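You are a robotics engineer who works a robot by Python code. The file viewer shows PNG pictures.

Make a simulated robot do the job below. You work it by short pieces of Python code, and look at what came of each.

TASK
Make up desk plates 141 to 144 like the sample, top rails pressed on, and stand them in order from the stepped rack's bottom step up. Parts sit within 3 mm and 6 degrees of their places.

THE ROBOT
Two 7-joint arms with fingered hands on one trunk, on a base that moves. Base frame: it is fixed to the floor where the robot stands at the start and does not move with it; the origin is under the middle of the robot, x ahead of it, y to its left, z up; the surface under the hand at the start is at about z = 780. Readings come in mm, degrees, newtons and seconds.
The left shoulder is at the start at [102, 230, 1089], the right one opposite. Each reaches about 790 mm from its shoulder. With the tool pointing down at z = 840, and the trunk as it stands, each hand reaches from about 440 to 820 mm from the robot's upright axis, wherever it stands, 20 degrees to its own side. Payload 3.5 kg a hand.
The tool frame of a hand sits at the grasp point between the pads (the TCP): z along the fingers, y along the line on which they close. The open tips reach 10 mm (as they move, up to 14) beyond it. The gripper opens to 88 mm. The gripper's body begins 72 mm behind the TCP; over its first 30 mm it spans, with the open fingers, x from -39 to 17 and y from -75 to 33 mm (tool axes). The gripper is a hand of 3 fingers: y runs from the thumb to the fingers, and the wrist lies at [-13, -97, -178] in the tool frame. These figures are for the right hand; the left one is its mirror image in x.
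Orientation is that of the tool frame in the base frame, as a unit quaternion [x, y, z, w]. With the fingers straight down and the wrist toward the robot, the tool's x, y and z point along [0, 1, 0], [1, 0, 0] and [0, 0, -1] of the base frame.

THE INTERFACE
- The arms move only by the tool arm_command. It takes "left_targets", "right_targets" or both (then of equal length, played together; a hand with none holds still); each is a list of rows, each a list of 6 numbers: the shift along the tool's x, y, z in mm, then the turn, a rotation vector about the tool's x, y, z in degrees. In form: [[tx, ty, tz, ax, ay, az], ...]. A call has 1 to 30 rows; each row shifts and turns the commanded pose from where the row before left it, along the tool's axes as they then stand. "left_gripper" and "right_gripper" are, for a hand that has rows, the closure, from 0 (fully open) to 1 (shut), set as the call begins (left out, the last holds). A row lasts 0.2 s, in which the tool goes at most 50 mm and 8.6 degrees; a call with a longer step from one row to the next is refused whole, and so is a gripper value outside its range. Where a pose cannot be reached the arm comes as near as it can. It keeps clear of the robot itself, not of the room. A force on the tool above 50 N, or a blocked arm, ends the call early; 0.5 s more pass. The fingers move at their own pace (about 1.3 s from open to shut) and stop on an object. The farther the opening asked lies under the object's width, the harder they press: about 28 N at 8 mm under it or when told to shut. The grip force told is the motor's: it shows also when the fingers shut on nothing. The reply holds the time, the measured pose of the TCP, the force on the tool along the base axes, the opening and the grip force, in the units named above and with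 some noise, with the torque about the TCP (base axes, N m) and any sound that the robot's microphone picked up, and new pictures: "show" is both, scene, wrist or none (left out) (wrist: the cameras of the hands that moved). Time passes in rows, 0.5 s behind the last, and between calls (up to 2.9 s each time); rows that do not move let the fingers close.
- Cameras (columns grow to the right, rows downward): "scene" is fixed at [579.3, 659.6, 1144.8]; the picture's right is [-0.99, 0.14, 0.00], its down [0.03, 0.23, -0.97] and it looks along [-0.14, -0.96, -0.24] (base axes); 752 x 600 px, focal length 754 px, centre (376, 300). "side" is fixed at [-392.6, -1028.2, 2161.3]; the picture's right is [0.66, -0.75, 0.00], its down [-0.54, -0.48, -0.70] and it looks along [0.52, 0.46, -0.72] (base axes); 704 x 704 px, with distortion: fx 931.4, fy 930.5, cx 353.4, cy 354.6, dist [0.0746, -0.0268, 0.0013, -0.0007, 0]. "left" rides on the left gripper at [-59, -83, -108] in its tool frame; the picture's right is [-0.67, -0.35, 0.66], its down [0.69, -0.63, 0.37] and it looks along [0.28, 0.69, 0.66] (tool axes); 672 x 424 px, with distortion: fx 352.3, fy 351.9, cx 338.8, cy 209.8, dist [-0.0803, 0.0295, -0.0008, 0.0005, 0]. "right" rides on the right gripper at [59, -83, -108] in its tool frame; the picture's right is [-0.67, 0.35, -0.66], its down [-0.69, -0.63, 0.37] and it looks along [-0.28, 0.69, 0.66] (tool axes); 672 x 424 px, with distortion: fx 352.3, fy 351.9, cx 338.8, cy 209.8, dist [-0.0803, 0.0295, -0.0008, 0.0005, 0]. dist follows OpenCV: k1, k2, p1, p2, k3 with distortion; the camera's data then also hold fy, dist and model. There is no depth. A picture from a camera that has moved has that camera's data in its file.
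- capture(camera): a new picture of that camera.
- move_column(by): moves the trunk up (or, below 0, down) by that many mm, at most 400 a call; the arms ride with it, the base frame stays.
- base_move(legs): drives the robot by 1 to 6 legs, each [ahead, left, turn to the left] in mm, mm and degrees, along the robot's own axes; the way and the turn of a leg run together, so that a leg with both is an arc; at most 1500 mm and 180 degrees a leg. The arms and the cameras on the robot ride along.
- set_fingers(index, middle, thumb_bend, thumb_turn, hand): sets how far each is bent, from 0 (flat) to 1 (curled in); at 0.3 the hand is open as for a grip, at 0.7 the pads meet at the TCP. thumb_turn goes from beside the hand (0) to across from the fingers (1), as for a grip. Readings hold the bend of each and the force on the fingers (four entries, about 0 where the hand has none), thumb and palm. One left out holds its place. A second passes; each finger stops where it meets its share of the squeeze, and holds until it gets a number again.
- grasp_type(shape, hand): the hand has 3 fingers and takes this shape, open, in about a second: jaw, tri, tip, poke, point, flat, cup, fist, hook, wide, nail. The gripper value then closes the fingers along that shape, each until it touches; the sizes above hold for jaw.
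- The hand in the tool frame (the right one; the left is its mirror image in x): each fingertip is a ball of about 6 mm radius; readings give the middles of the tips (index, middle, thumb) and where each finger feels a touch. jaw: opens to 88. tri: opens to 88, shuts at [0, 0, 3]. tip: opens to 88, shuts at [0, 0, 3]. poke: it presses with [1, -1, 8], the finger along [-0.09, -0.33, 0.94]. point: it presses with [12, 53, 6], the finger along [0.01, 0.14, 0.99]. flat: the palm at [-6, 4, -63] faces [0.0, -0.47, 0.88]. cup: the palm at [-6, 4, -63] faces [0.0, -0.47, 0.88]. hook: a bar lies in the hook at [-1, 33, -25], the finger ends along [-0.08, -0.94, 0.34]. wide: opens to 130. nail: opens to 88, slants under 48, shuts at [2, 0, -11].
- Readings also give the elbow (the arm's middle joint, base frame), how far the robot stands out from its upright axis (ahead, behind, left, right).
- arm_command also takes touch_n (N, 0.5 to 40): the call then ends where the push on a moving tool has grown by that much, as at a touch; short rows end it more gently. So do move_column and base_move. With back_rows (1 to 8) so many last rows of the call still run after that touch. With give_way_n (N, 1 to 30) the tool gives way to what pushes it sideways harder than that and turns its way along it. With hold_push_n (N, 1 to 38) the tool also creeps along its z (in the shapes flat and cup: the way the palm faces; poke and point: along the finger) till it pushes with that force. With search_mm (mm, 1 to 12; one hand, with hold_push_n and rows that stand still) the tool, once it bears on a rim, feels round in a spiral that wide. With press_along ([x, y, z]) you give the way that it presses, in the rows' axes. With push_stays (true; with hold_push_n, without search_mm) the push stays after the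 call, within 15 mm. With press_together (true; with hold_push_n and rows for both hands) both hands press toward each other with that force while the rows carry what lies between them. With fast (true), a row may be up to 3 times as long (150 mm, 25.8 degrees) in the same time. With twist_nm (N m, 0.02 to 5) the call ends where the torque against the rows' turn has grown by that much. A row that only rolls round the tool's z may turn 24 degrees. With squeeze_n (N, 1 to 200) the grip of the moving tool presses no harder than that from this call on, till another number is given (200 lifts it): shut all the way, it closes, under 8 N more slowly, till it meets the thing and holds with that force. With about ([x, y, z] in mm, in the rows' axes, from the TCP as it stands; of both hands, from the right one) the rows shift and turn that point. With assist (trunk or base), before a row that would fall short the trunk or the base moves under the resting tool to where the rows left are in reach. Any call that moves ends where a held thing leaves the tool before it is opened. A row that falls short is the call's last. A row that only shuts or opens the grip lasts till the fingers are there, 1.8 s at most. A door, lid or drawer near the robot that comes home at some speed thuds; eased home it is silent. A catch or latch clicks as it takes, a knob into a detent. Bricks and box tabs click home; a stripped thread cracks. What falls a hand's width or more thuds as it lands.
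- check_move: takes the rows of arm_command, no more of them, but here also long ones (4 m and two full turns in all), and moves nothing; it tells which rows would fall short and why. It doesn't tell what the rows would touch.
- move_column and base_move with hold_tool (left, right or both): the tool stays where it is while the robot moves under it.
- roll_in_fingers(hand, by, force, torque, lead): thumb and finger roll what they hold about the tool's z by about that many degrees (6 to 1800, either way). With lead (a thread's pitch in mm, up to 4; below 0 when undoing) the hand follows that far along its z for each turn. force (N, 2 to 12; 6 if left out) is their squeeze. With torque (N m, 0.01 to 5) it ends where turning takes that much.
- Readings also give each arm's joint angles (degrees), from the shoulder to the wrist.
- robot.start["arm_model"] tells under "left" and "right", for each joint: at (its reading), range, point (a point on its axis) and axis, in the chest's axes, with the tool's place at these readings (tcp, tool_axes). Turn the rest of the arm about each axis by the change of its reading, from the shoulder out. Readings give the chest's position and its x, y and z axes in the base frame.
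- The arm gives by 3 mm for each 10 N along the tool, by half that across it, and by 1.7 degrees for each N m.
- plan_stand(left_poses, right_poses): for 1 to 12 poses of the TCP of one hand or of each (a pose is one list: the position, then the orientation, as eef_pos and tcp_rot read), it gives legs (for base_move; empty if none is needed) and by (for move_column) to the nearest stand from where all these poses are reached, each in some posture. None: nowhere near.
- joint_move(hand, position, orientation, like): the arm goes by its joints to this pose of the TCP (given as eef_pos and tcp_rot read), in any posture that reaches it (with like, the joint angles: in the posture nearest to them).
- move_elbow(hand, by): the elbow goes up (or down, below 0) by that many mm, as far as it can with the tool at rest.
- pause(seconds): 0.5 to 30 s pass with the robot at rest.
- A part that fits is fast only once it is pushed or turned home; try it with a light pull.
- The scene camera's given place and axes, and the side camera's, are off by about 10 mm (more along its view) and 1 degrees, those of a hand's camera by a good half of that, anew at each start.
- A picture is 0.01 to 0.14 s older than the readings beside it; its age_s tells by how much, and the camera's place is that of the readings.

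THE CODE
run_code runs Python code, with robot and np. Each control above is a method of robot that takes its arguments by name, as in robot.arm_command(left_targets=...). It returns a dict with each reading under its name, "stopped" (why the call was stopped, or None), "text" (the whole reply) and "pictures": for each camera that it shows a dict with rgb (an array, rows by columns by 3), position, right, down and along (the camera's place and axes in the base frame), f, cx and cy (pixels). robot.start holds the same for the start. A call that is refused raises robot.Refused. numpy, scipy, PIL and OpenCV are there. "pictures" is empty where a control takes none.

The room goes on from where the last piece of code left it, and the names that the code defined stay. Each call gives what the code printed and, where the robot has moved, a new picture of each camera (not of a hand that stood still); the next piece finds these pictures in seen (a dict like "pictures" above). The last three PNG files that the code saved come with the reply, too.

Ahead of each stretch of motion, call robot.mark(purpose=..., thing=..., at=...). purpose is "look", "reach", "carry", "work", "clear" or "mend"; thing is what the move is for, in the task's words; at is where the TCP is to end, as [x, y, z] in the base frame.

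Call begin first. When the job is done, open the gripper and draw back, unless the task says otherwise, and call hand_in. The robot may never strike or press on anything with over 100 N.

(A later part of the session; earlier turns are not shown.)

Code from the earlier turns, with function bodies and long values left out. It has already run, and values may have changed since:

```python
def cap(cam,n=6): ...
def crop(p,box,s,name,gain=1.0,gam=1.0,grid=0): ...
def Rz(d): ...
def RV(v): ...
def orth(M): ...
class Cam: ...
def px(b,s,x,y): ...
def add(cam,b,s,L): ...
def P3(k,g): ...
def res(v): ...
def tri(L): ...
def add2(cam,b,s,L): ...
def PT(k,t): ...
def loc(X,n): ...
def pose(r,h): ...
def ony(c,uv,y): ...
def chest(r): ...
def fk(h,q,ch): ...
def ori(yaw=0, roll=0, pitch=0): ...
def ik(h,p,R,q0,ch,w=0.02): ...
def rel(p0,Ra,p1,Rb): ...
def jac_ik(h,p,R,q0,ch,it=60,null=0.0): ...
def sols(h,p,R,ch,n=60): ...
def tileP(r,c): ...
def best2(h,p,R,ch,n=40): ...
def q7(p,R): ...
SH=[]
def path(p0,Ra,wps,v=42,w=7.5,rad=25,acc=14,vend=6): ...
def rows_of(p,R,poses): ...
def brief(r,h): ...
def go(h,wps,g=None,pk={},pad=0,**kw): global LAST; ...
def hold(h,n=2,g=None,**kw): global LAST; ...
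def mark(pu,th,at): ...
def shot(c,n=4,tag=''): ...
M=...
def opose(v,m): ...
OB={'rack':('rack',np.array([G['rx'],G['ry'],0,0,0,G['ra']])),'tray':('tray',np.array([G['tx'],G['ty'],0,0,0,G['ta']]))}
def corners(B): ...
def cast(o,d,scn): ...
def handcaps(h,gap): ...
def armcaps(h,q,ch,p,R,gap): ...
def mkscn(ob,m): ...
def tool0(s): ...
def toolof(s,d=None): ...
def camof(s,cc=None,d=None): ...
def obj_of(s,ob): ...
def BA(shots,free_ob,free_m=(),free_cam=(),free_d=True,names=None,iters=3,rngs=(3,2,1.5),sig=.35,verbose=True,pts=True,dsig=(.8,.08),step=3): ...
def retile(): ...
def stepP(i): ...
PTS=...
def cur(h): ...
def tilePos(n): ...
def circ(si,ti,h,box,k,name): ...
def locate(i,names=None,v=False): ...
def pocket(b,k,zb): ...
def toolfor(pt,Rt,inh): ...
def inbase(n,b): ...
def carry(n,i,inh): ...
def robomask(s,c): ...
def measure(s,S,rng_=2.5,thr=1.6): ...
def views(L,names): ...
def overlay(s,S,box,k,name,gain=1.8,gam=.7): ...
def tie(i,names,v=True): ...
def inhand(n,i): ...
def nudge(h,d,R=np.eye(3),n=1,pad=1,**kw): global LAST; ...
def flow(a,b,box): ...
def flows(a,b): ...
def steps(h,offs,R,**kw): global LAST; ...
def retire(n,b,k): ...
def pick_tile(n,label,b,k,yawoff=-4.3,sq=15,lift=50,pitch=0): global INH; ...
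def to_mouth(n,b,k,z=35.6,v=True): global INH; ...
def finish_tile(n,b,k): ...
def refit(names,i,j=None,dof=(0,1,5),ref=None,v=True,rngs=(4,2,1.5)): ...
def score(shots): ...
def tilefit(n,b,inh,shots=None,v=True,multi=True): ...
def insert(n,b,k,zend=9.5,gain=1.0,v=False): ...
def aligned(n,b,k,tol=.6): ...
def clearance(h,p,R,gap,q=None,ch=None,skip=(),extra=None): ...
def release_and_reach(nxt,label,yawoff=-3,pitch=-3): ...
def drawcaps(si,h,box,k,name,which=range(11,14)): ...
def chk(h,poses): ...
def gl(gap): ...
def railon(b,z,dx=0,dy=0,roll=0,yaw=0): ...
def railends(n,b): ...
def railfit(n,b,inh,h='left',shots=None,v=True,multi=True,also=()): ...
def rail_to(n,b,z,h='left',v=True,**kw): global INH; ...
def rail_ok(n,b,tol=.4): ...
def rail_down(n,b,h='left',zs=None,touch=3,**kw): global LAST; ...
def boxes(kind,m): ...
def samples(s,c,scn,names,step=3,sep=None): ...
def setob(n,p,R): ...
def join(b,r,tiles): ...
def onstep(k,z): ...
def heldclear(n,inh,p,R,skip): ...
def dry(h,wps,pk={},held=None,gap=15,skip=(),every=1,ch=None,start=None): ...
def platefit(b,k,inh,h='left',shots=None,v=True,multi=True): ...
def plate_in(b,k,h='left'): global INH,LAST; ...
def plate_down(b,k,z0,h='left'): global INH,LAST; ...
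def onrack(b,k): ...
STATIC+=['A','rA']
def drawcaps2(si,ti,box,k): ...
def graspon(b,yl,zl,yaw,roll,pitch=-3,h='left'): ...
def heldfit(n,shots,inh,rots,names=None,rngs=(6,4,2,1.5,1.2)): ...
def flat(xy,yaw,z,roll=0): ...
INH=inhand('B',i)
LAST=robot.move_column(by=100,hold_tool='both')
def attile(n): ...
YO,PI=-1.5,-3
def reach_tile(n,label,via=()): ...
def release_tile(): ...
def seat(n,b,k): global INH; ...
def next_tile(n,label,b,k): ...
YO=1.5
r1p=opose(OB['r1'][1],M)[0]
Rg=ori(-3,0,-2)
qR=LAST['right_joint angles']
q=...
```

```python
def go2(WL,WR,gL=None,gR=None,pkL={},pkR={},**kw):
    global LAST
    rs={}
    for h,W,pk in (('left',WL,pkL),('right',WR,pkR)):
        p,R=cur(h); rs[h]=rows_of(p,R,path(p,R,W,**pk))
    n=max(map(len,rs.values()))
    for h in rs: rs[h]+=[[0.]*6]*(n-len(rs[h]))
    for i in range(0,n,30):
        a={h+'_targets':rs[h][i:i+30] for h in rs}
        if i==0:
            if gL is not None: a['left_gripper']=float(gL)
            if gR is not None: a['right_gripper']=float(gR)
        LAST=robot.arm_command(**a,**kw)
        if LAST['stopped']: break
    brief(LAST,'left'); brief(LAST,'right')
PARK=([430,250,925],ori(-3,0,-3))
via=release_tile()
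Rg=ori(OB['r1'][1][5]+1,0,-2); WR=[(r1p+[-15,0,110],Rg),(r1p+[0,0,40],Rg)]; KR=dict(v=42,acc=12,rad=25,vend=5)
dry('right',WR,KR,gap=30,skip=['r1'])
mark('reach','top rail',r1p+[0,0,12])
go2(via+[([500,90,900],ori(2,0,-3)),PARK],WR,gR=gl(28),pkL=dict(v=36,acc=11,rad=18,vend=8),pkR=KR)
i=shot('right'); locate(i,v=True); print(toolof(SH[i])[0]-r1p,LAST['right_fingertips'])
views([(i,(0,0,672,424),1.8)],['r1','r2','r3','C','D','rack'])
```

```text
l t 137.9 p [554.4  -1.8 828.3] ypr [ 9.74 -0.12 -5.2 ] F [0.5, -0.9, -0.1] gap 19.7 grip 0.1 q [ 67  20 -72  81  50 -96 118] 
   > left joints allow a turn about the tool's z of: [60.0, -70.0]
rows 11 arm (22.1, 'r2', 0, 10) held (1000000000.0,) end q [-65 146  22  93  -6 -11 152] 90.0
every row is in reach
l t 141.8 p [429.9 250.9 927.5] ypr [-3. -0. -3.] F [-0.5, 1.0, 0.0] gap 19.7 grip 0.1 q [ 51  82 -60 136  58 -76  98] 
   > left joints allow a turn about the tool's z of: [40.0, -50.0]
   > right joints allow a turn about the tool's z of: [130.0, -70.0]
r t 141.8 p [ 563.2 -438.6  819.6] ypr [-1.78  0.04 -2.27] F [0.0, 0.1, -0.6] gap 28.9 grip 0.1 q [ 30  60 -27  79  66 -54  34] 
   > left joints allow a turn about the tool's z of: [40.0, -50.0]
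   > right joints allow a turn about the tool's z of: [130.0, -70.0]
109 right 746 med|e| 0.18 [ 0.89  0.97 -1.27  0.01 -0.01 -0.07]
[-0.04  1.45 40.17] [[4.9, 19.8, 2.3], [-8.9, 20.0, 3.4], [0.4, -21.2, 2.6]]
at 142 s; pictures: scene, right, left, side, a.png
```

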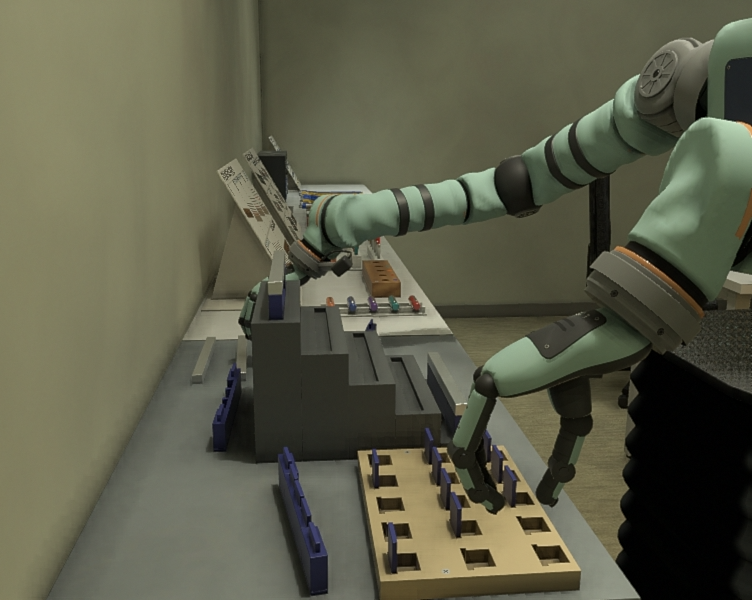

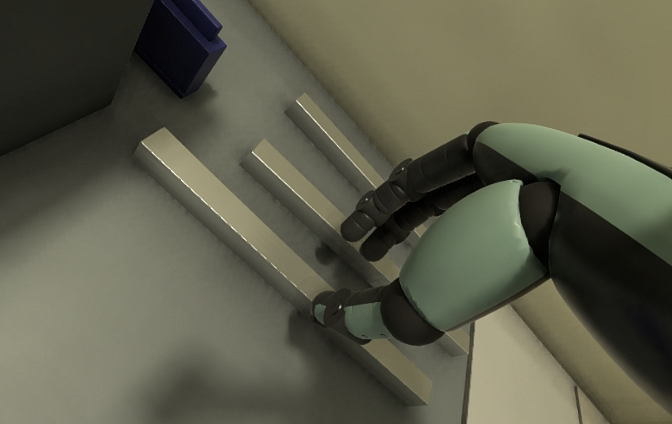

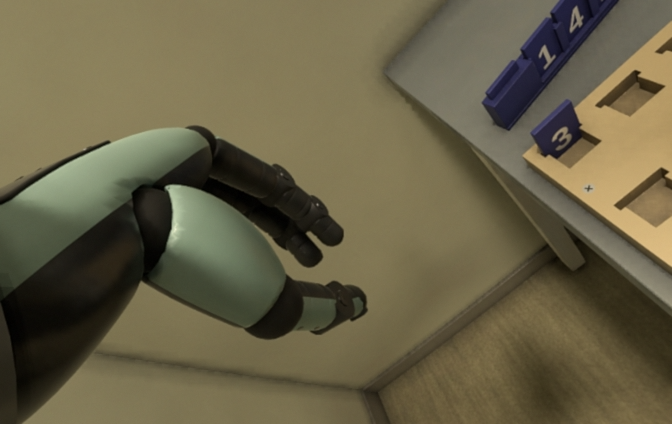

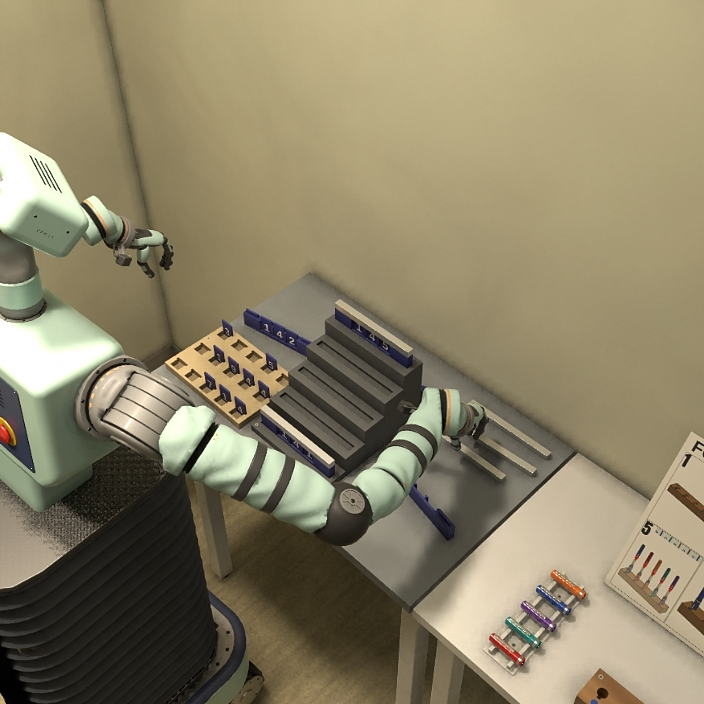

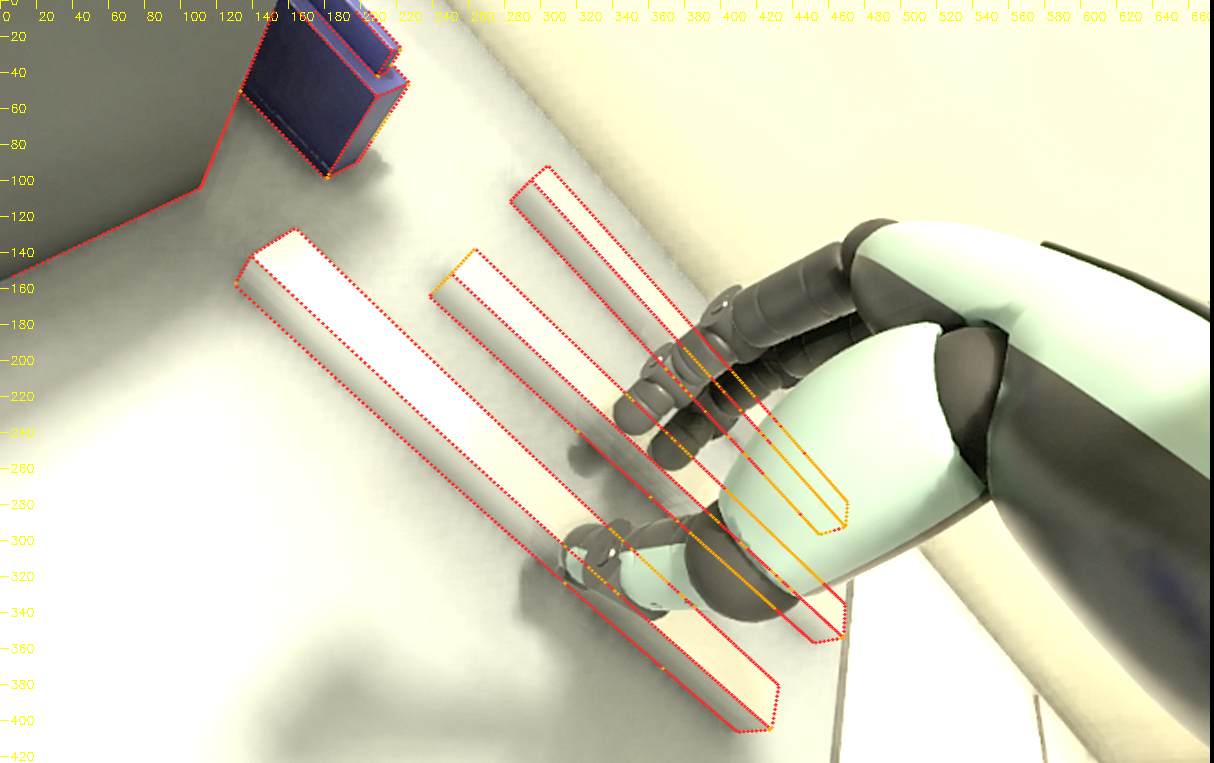

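```python
circ(i,i,'right',(295,195,415,335),7,'a.png')
def clearance(h,p,R,gap,q=None,ch=None,skip=(),extra=None):
    ch=ch or chest(LAST)
    if q is None: q=LAST[h+'_joint angles']
    q,e=jac_ik(h,np.array(p,float),R,q,ch,null=0,it=40)
    C=armcaps(h,q,ch,np.array(p,float),R,gap); X=np.vstack([np.linspace(a,b,12) for a,b,r in C]); rr=np.repeat([c[2] for c in C],12)
    out={}
    for nm,B,po,Ro in mkscn({k:v for k,v in OB.items() if k not in skip},M):
        L=(X-po)@Ro; d=np.linalg.norm(np.maximum(np.maximum(B[:,0][:,None]-L,L-B[:,1][:,None]),0),axis=-1).min(0)-rr; out[nm]=(d.min(),d.argmin()//12)
    d=711.5+(X[:,1]+595)*.053-X[:,0]-rr; out['wall']=(d.min(),d.argmin()//12)
    d=X[:,2]-M['zt']-rr; out['table']=(d.min(),d.argmin()//12)
    return sorted([(round(float(v[0]),1),k,int(v[1])) for k,v in out.items()])[:3],np.round(q).astype(int),round(float(e),1)
for gap in (20,24): print(clearance('right',r1p+[-1,0,12.3],ori(-2,0,-4),gap,skip=['r1']))
```

```text
([(1.2, 'table', 8), (2.7, 'r2', 0), (39.5, 'rack', 12)], array([ 29,  56, -27,  75,  62, -47,  30]), 0.0)
([(1.1, 'table', 8), (1.4, 'r2', 0), (39.5, 'rack', 12)], array([ 29,  56, -27,  75,  62, -47,  30]), 0.0)
at 142 s; pictures: a.png
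```

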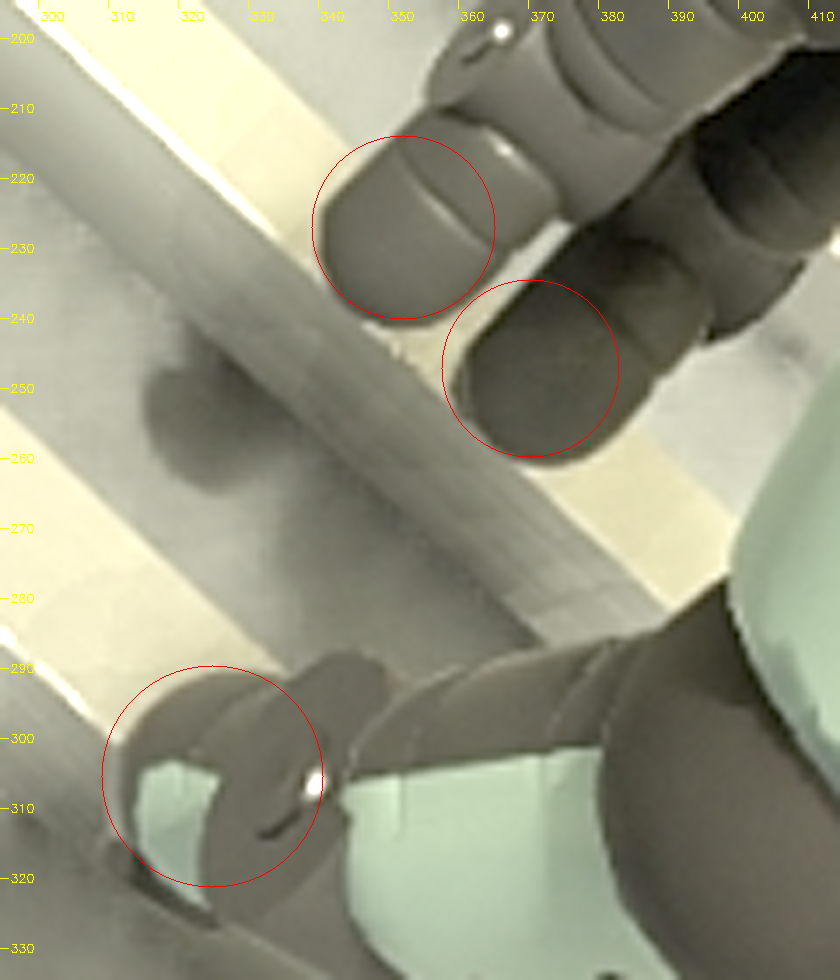

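```python
tips=np.array(LAST['right_fingertips']); iR=i
PTS+=[(i,i,tips[0],px((295,195),7,405,238),1.),(i,i,tips[1],px((295,195),7,542,378),1.),(i,i,tips[2],px((295,195),7,226,778),1.5)]
def grab_rail(n,pitch=-4,gap=21,sq=10,yo=1):
    global INH
    rp=opose(OB[n][1],M)[0]; Rg=ori(OB[n][1][5]+yo,0,pitch); pg=rp+[-.5,0,12.4]+Rg@[1,0,0]
    go('right',[(pg+[0,0,14],Rg),(pg,Rg)],g=gl(gap),pk=dict(v=9,acc=5,vend=2.5,rad=3))
    hold('right',1,g=1.0,squeeze_n=sq); print(LAST['right_fingertips'],LAST['right_finger forces'])
    STATIC.remove(n); i=shot('right'); locate(i); INH=inhand(n,i)
    heldfit(n,[i],INH,[[0,0,c] for c in (-3,-1.5,0,1.5,3)]); INH=inhand(n,i); print(INH[0]); return i
i=grab_rail('r1')
views([(i,(0,0,560,424),1.8)],['r1','r2','r3','C','D','rack'])
```

```text
r t 143.3 p [ 564.6 -439.   793.7] ypr [-1.87 -0.1  -3.73] F [-0.7, 0.5, -0.6] gap 20.0 grip 0.0 q [ 28  57 -27  76  62 -48  31] 
   > right joints allow a turn about the tool's z of: [120.0, -70.0]
r t 144.5 p [ 564.3 -439.3  793.5] ypr [-1.87 -0.1  -3.73] F [0.7, 0.0, 0.5] gap 8.5 grip 9.7 q [ 28  57 -27  76  62 -48  31] 
   > left_mean force: [-0.03, -0.07, -0.14]
   > right_mean force: [0.36, 0.05, 0.36]
   > right_touch: [[5.2, 6.5, 2.9], [-9.8, 5.7, 2.6], [-0.1, -8.3, 3.4]]
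   > right joints allow a turn about the tool's z of: [120.0, -70.0]
[[5.2, 10.0, 4.3], [-9.9, 9.9, 4.2], [0.2, -12.0, 2.2]] [5.9, 3.5, 0.1, 0.1, 9.3, 0.0]
r1 [247, 247, 247, 138] [ 564.56 -440.42   -0.19    0.22    0.31   -3.2 ] end heights 0.17501244180232334 -0.5577329583821893
[-1.28 -1.36 12.32]
at 145 s; pictures: scene, right, side, a.png
```

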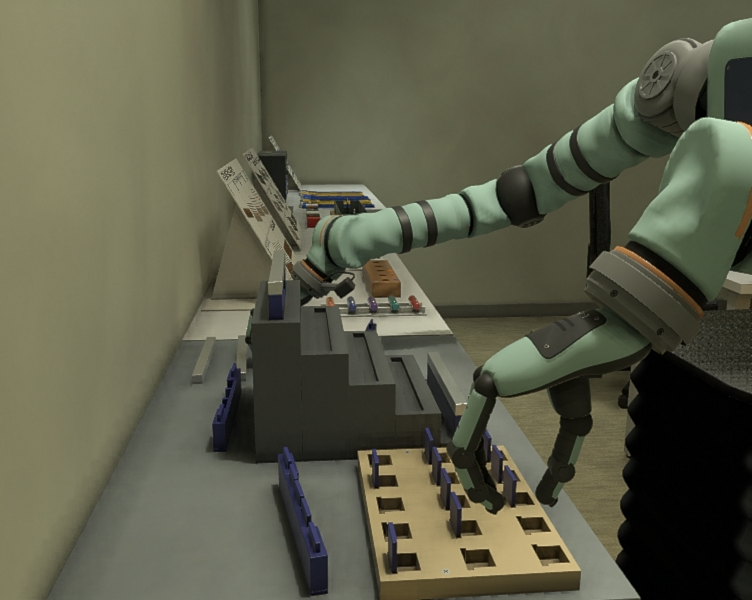

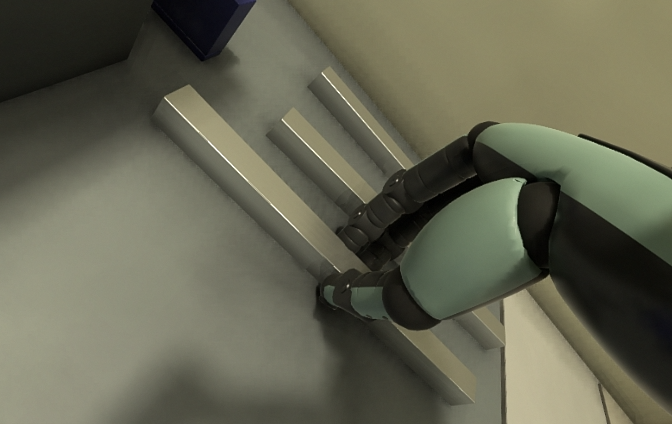

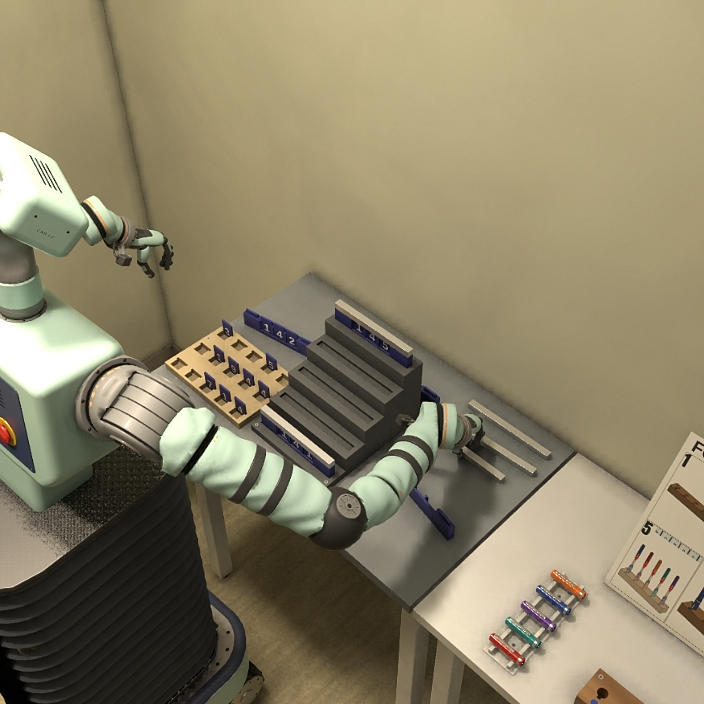

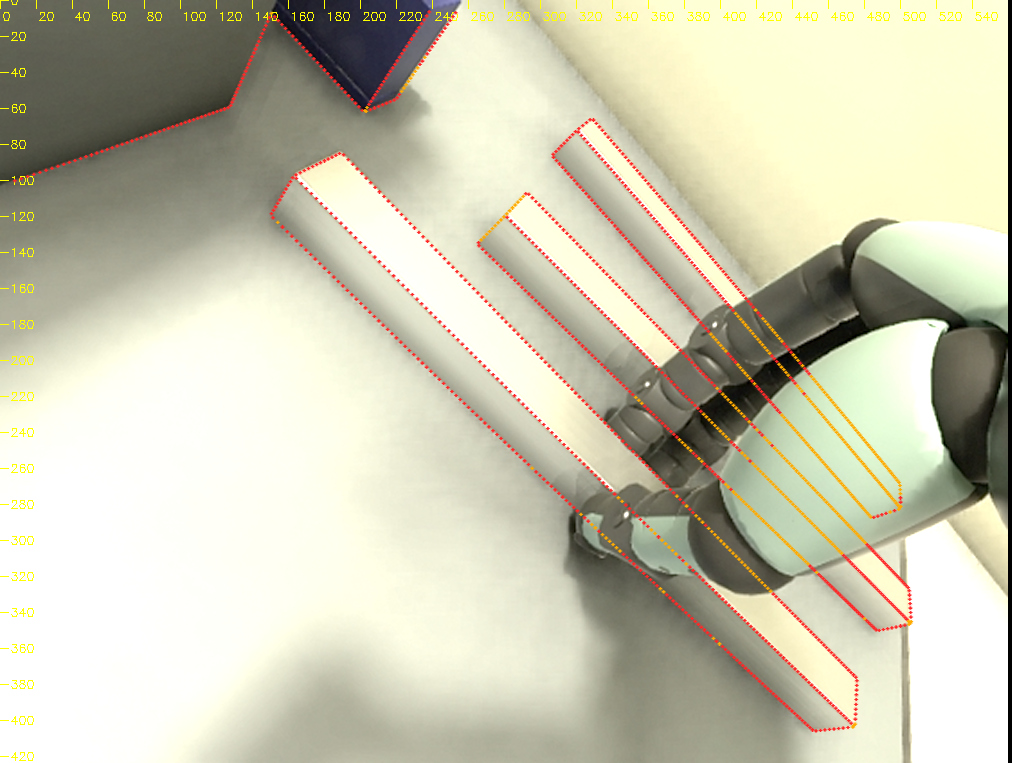

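```python
def rail_over(n,b,skip):
    global INH
    p,R=cur('right'); pa,Ra=toolfor(*railon(b,53),INH)
    W=[(p+[0,0,35],R),([p[0]-45,p[1]+5,895],R),([455,-360,945],R),([452,-110,945],Ra),([505,20,905],Ra),(pa+[0,0,18],Ra),(pa,Ra)]; K=dict(v=40,w=5,acc=10,rad=22,vend=4)
    dry('right',W,K,n,gap=12,skip=[n]+skip); return W,K,pa
for n,k in (('t03',1),('t04',0),('t14',-1)): retire(n,'B',k)
W,K,pa=rail_over('r1','B',[])
```

```text
rows 22 arm (9.4, 'r2', 0, 0) held (7.4, 'rack', 16) end q [ 60  16 -59  81  43 -88  91] 0.1
every row is in reach
at 145 s; pictures: scene, side
```

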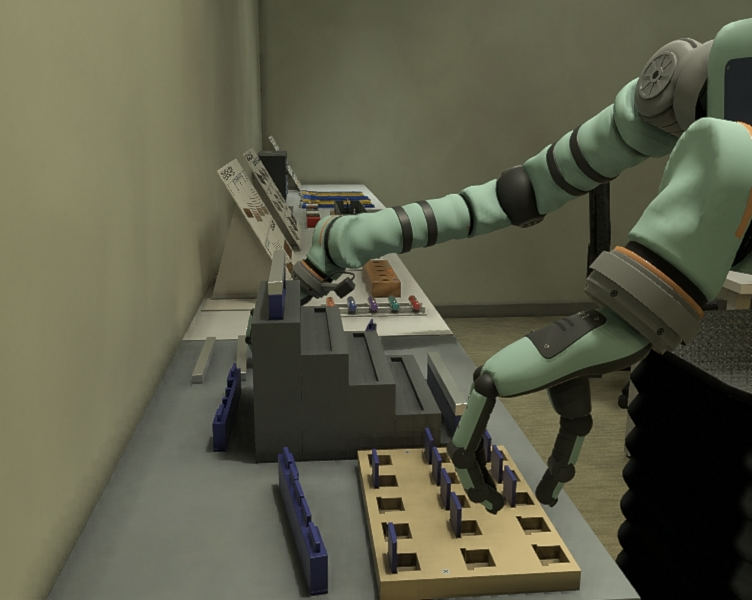

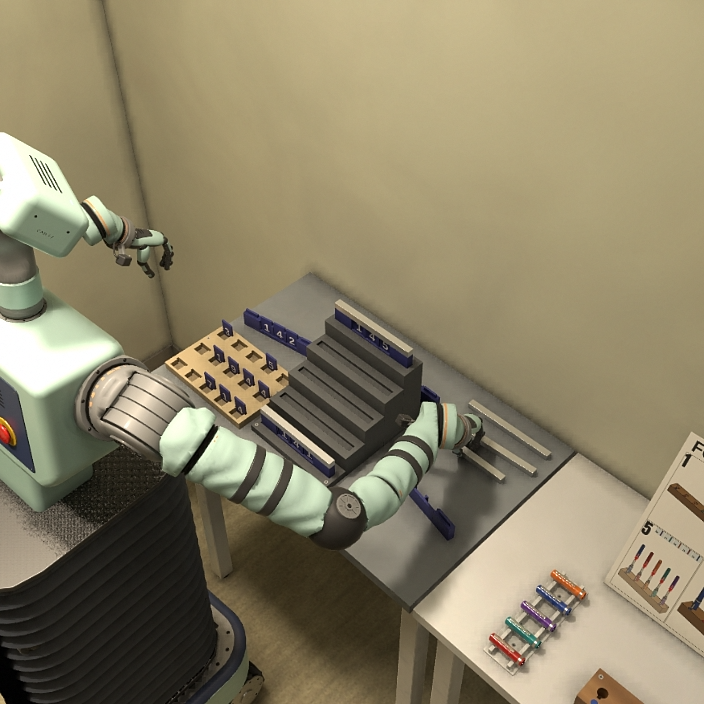

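```python
def rail_over(n,b,skip):
    p,R=cur('right'); pa,Ra=toolfor(*railon(b,53),INH)
    W=[(p+[0,0,35],R),([min(p[0]-45,560),p[1]+5,895],R),([455,-370,948],R),([452,-40,948],Ra),([510,36,915],Ra),(pa+[0,0,18],Ra),(pa,Ra)]; K=dict(v=40,w=5,acc=10,rad=22,vend=4)
    dry('right',W,K,n,gap=12,skip=[n]+skip); return W,K,pa
W,K,pa=rail_over('r1','B',[])
mark('carry','top rail',pa-[0,0,19])
go('right',W,pk=K,pad=2)
i,j=railfit('r1','B',INH,'right',also=['tray']); INH=inhand('r1',i); print(SH[i]['d'],LAST['right_elbow'])
```

```text
rows 23 arm (9.4, 'r2', 0, 0) held (10.7, 'rack', 5) end q [ 62  17 -61  81  44 -88  92] 0.1
every row is in reach
r t 150.2 p [548.   33.9 846.2] ypr [ 7.46 -0.27 -4.21] F [-0.3, 0.1, -1.4] gap 8.4 grip 10.3 q [ 62  18 -62  84  45 -89  94] 
   > left_mean force: [-0.07, -0.16, -0.06]
   > right_mean force: [-0.14, -0.26, -0.69]
   > right_touch: [[5.1, 5.6, 2.4], [-8.9, 6.1, 2.5], [-0.4, -8.5, 4.0]]
   > right joints allow a turn about the tool's z of: [80.0, -110.0]
predicted L [-2.21  1.1  53.94] R [-1.97  1.1  53.97] mid [-2.09  1.1  53.95] rot [-0.01 -0.25  0.09]
fitted 357 L [-1.89  1.15 52.45] R [-0.9   1.16 53.76] mid [-1.39  1.15 53.11] rot [-0.5  -1.18  0.39]
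fitted 357 L [-1.89  1.15 52.45] R [-0.9   1.16 53.76] mid [-1.39  1.15 53.11] rot [-0.5  -1.18  0.39]
[-0.46  1.11 -1.06 -0.04 -0.08 -0.01] [316.4, -252.3, 1019.6]
at 150 s; pictures: scene, right, side, a.png
```

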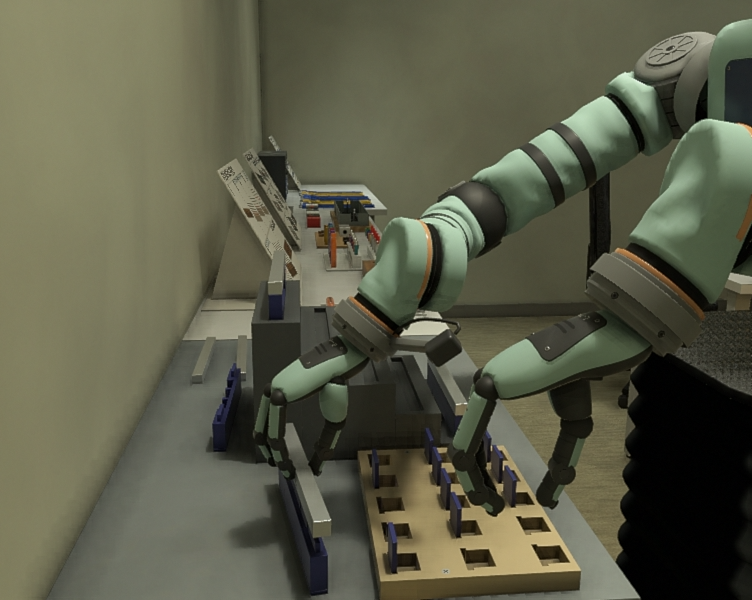

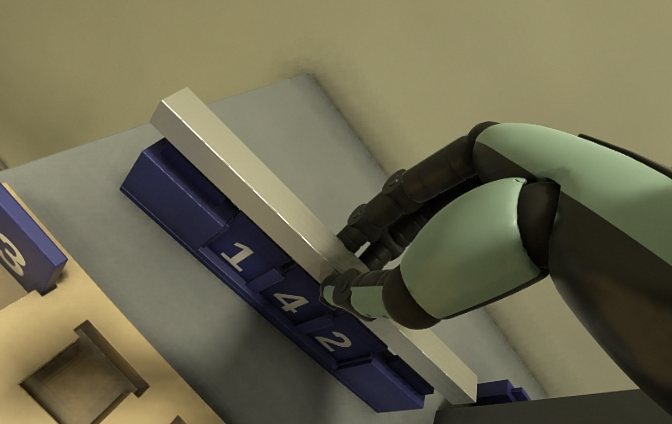

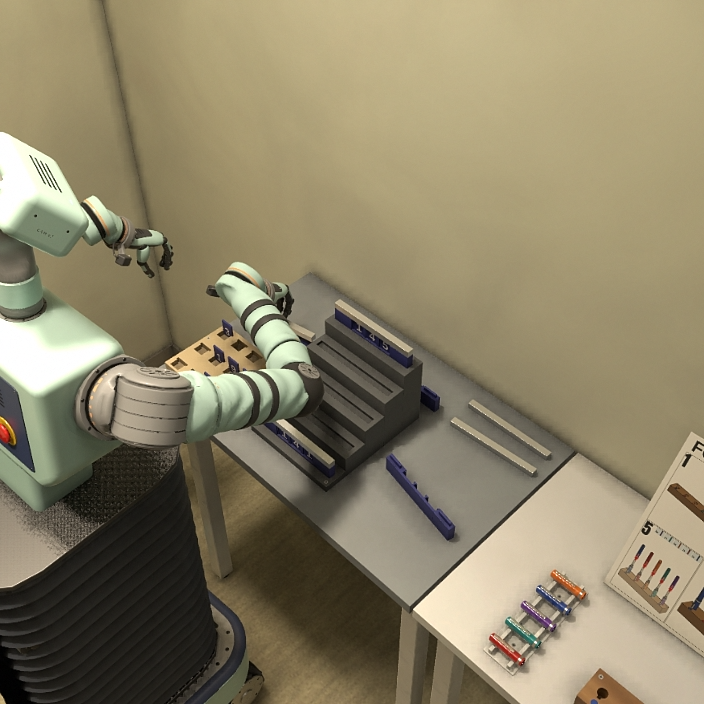

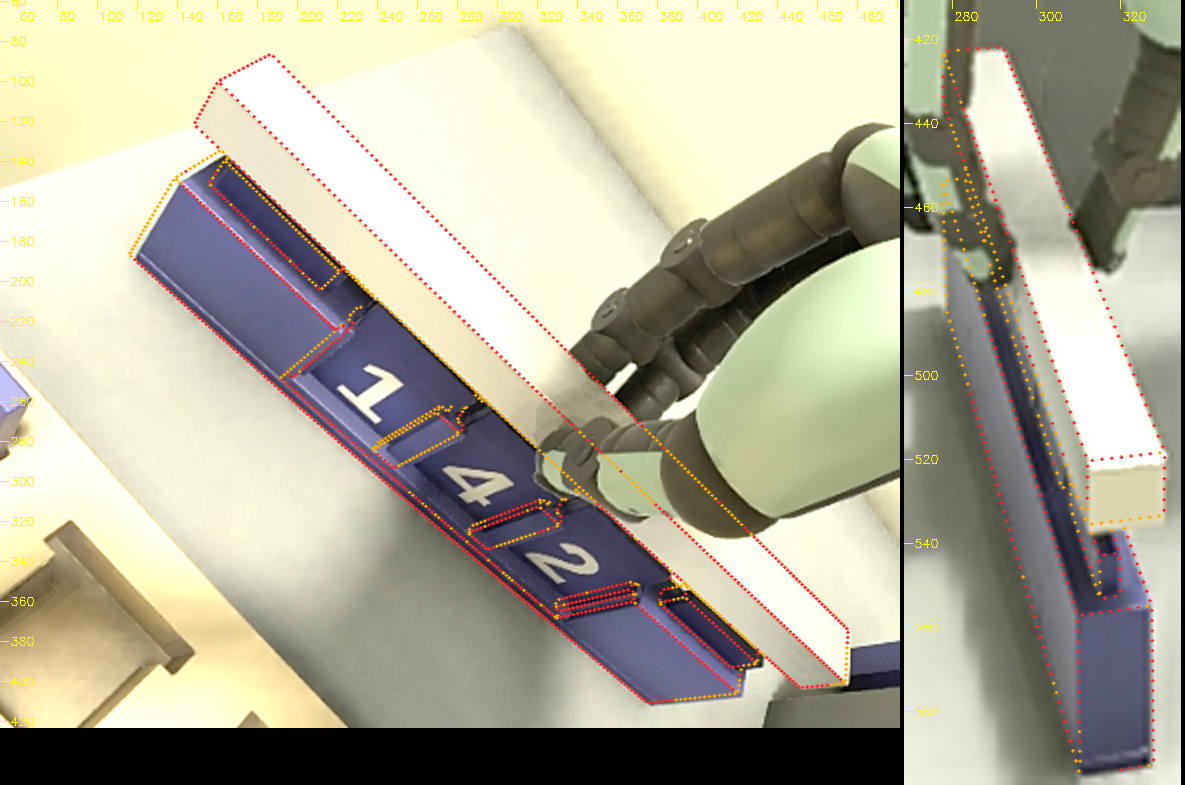

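```python
def locate(i,names=None,v=False,multi=None):
    names=names or [n for n in STATIC if n in OB]; s=SH[i]; out=[]
    multi=(s['cam']=='right') if multi is None else multi
    for d in ([[0,0,0],[0,2,0],[0,-2,0],[2,0,0],[-2,0,0]] if multi else [[0,0,0]]):
        s['d']=np.r_[d,0,0,0].astype(float)
        BA([i],{},names=names,rngs=(5,3,2,1.5),iters=4,pts=False,dsig=(1.8,.15),verbose=False); out.append((score([i]),s['d'].copy()))
    out.sort(key=lambda x:-x[0]); s['d']=out[0][1]
    if v: print('locate',i,[round(x[0]) for x in out],s['d'])
locate(i,['B','tray','t24','rack'],v=True); iB=i
RS=[k for k,s in enumerate(SH) if s['cam']=='right']; print(RS)
for k in RS[:-1]+[0,1]: SH[k]['has']=['rack','tray','C','D','r2','r3']
SH[iB]['has']=list(OB)
BA(RS,{},[],['right'],names=['rack','tray','B','C','D','r2','r3','t24'],iters=3,rngs=(2,1.5,1.2),step=3)
for a,b,X,uv,sg in PTS:
    if SH[a]['cam']=='right': p,R=toolof(SH[b]); print(a,camof(SH[a]).proj(p+R@X)-uv)
c=camof(SH[j]); c.cx,c.cy=SH[j]['cx'],SH[j]['cy']
i,j=railfit('r1','B',INH,'right',shots=(i,j),also=['tray','t24']); INH=inhand('r1',i); print(SH[i]['d'])
```

```text
locate 111 [430, 358, 301, 284, 149] [-0.13  2.83 -1.71 -0.1   0.02 -0.02]
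[3, 109, 110, 111]
3 right 1147 med|e| 0.10 [-0.85 -0.81  0.74  0.04 -0.05  0.07]
109 right 421 med|e| 0.15 [ 0.32  0.68 -0.59  0.   -0.03 -0.05]
110 right 310 med|e| 0.21 [ 0.35 -0.03 -2.12  0.02 -0.   -0.08]
111 right 574 med|e| 0.14 [-0.77  2.29 -0.9  -0.04  0.05  0.06]
right [-6.31  7.07 -0.2   0.86 -0.22  0.44]
3 [2.   0.32]
3 [-0.43 -0.78]
3 [4.16 3.29]
109 [ 1.19 -0.71]
109 [-0.23 -0.41]
109 [-0.29  1.42]
predicted L [-2.19  2.43 52.52] R [-1.15  2.44 54.02] mid [-1.67  2.44 53.27] rot [-0.58 -1.17  0.41]
fitted 383 L [-1.73  2.7  52.  ] R [-1.08  2.71 53.75] mid [-1.4   2.71 52.88] rot [-0.67 -1.11  0.26]
fitted 383 L [-1.73  2.7  52.  ] R [-1.08  2.71 53.75] mid [-1.4   2.71 52.88] rot [-0.67 -1.11  0.26]
[-0.87  2.37 -0.91 -0.12 -0.08  0.02]
at 150 s; pictures: a.png
```

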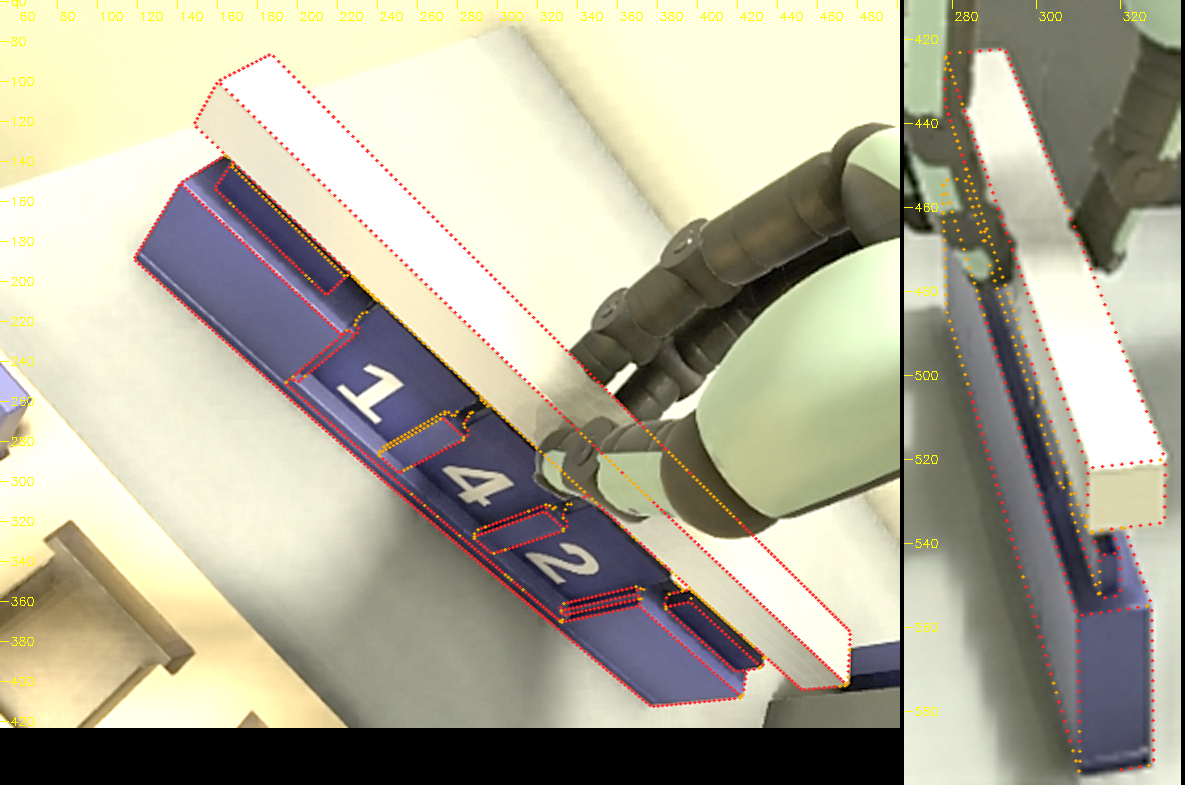

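```python
def rail_to(n,b,z,h='right',v=True,**kw):
    global INH
    z0=inbase(n,b)[0][2]
    p1,Ra=toolfor(*railon(b,z+.6*(z0-z),**kw),INH); pa,Ra=toolfor(*railon(b,z,**kw),INH)
    go(h,[(p1,Ra),(pa,Ra)],pk=dict(v=4,w=1.5,vend=2,rad=1),pad=1)
    i,j=railfit(n,b,INH,h,v=v,multi=True,also=['tray']); INH=inhand(n,i); return i,j
i,j=rail_to('r1','B',45.2)
```

```text
r t 151.1 p [548.3  30.9 838. ] ypr [ 6.91  0.53 -3.36] F [-0.3, -0.6, 0.1] gap 8.9 grip 10.8 q [ 62  18 -62  82  45 -87  93] 
   > right_touch: [[5.1, 6.1, 2.8], [-8.8, 6.1, 3.7], [0.6, -7.5, 3.0]]
   > right joints allow a turn about the tool's z of: [80.0, -110.0]
predicted L [ 0.28 -0.09 45.62] R [-0.32 -0.09 45.8 ] mid [-0.02 -0.09 45.71] rot [-0.07  0.01 -0.23]
fitted 423 L [-0.41  0.19 48.68] R [ 0.91  0.31 43.01] mid [ 0.25  0.25 45.84] rot [2.19 0.09 0.51]
fitted 423 L [-0.41  0.19 48.68] R [ 0.91  0.31 43.01] mid [ 0.25  0.25 45.84] rot [2.19 0.09 0.51]
at 151 s; pictures: scene, right, side, a.png
```

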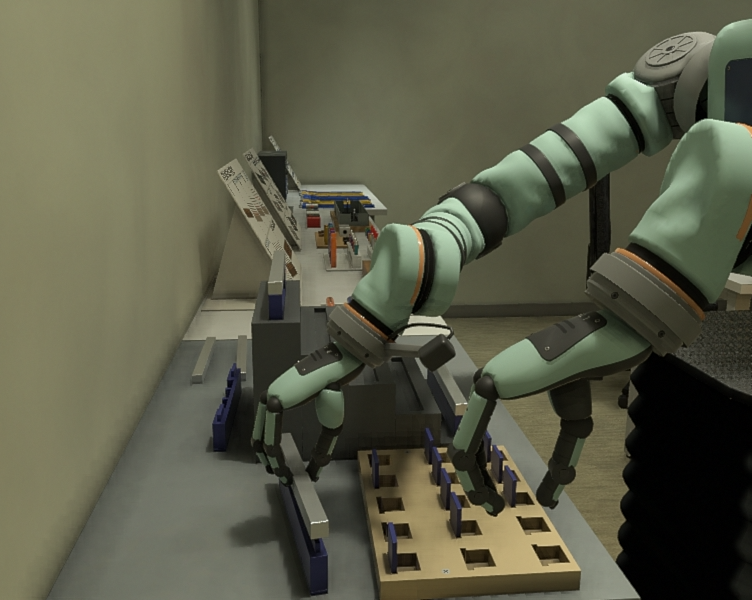

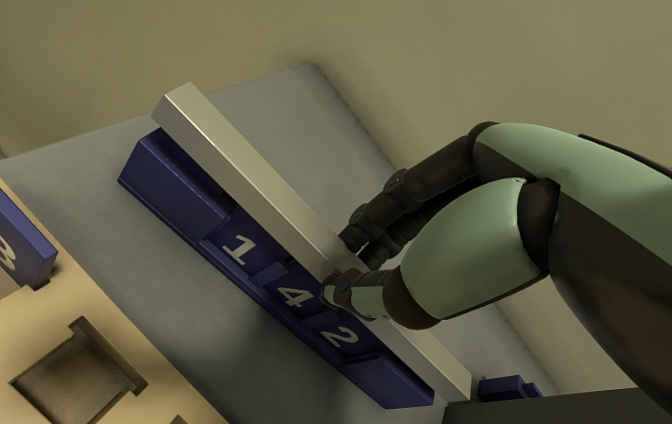

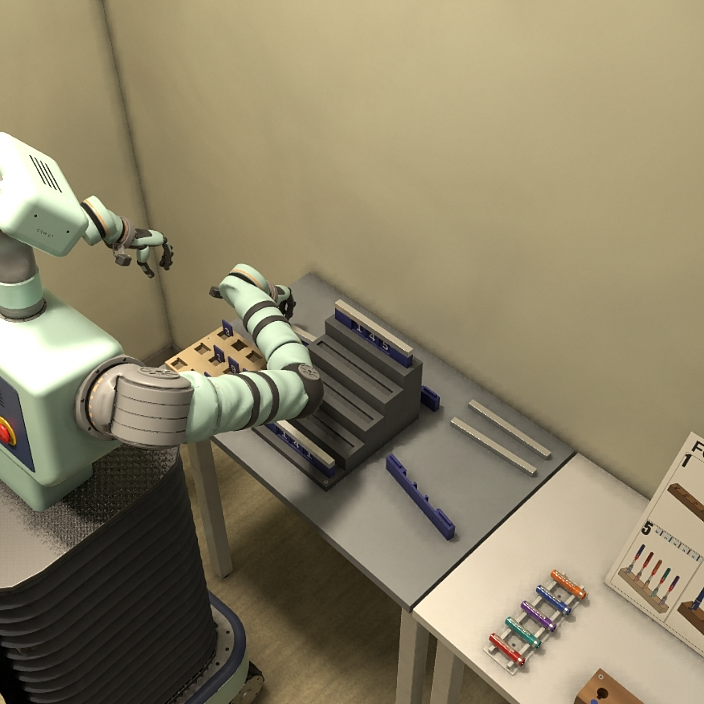

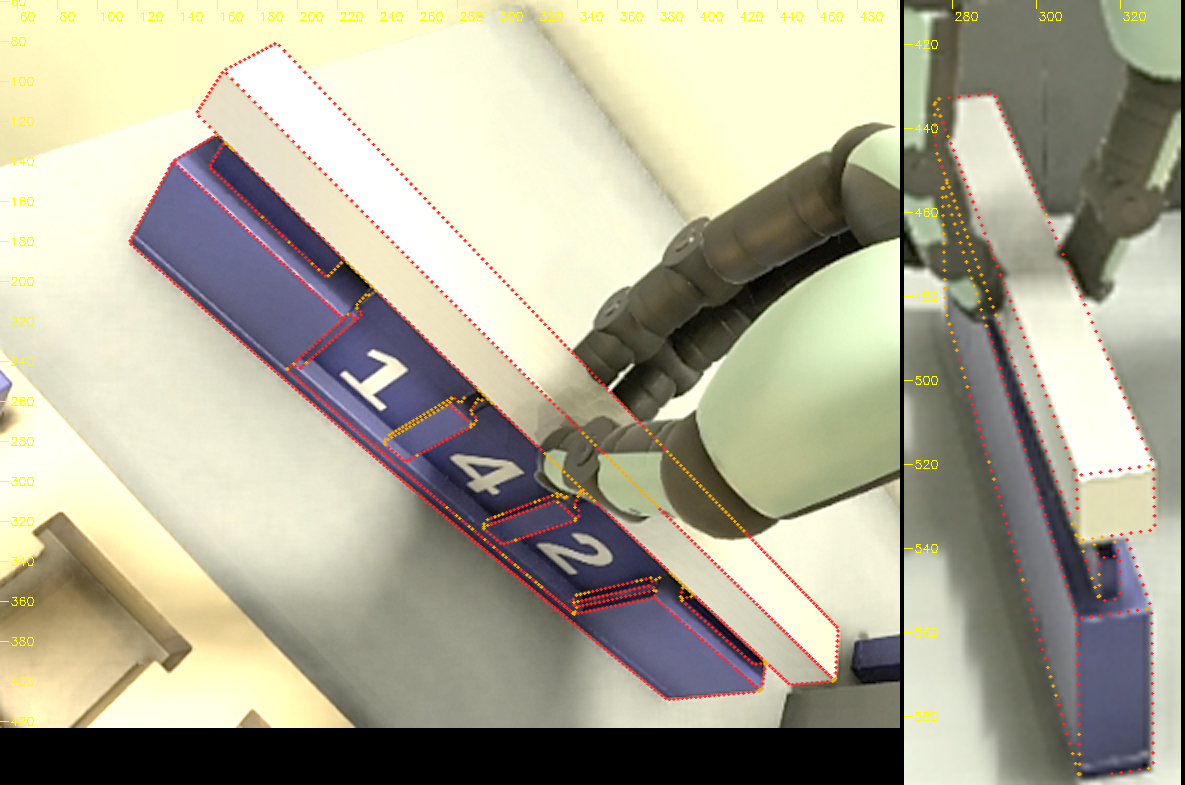

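```python
def rail_set(n,b,h='right',tries=2,first=True):
    global INH
    for t in range(tries+1):
        d,a=inbase(n,b)
        if (t>0 or not first) and abs(d[0])+1.5*abs(a[2])<1.5 and abs(d[1])<1.0 and abs(a[0])<.7: break
        if t==tries: print('not aligned'); return False
        pa,Ra=toolfor(*railon(b,44.8),INH); go(h,[(pa,Ra)],pk=dict(v=2,w=1.1,vend=2),pad=1)
        i,j=railfit(n,b,INH,h,v=False,also=['tray']); INH=inhand(n,i)
    mark('work','top rail',toolfor(*railon(b,34),INH)[0])
    rail_down(n,b,h)
    i,j=railfit(n,b,INH,h,also=['tray']); INH=inhand(n,i)
    return inbase(n,b)[0][2]<36.5
ok=rail_set('r1','B'); print(ok)
```

```text
r t 152.1 p [549.6  30.1 836.4] ypr [ 6.44 -1.71 -3.07] F [-0.5, -0.2, -1.3] gap 8.9 grip 9.7 q [ 62  17 -62  81  46 -90  93] 
   > right_touch: [[5.1, 6.1, 3.1], [-9.0, 5.4, 4.2], [-0.3, -7.4, 2.9]]
   > right joints allow a turn about the tool's z of: [70.0, -110.0]
predicted L [-0.25  0.27 44.65] R [ 0.23  0.28 44.25] mid [-0.01  0.28 44.45] rot [0.16 0.28 0.19]
fitted 429 L [-0.69  0.44 46.24] R [ 0.54  0.48 42.8 ] mid [-0.08  0.46 44.52] rot [1.33 0.47 0.48]
fitted 429 L [-0.69  0.44 46.24] R [ 0.54  0.48 42.8 ] mid [-0.08  0.46 44.52] rot [1.33 0.47 0.48]
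r t 152.8 p [548.6  30.3 837.1] ypr [ 6.14 -3.13 -3.89] F [0.0, 0.3, -0.9] gap 8.9 grip 10.1 q [ 62  16 -62  81  45 -91  94] 
   > right_touch: [[5.2, 6.2, 2.9], [-8.9, 6.4, 4.6], [-0.1, -8.3, 2.7]]
   > right joints allow a turn about the tool's z of: [70.0, -110.0]
predicted L [ 0.27 -0.63 44.66] R [-0.02 -0.63 44.83] mid [ 0.12 -0.63 44.75] rot [-0.07 -0.18 -0.11]
fitted 427 L [ 0.23 -0.62 44.8 ] R [ 0.03 -0.62 44.69] mid [ 0.13 -0.62 44.74] rot [ 0.04 -0.19 -0.08]
fitted 427 L [ 0.23 -0.62 44.8 ] R [ 0.03 -0.62 44.69] mid [ 0.13 -0.62 44.74] rot [ 0.04 -0.19 -0.08]
r t 156.4 p [549.8  31.8 826.2] ypr [ 5.99 -3.18 -3.32] F [-0.3, -0.1, 0.4] gap 9.3 grip 10.3 q [ 62  16 -63  79  44 -90  94] STOP:stopped in row 15 (right hand): the force on the tool changed by as much as was asked; the commanded pose now lies on the row's line, as far along as the tool got
   > right_touch: [[3.9, 7.7, 2.9], [-9.0, 5.9, 2.7], [-0.7, -7.1, 2.6]]
   > right joints allow a turn about the tool's z of: [70.0, -110.0]
   > stopped in row 15 (right hand): the force on the tool changed by as much as was asked; the commanded pose now lies on the row's line, as far along as the tool got
predicted L [ 0.06  0.41 34.54] R [ 0.03  0.41 34.43] mid [ 0.04  0.41 34.49] rot [ 0.04  0.28 -0.01]
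fitted 307 L [ 1.27 -0.33 35.99] R [-2.4  -0.28 34.77] mid [-0.57 -0.3  35.38] rot [ 0.48  0.63 -1.42]
fitted 307 L [ 1.27 -0.33 35.99] R [-2.4  -0.28 34.77] mid [-0.57 -0.3  35.38] rot [ 0.48  0.63 -1.42]
True
at 156 s; pictures: scene, right, side, a.png
```

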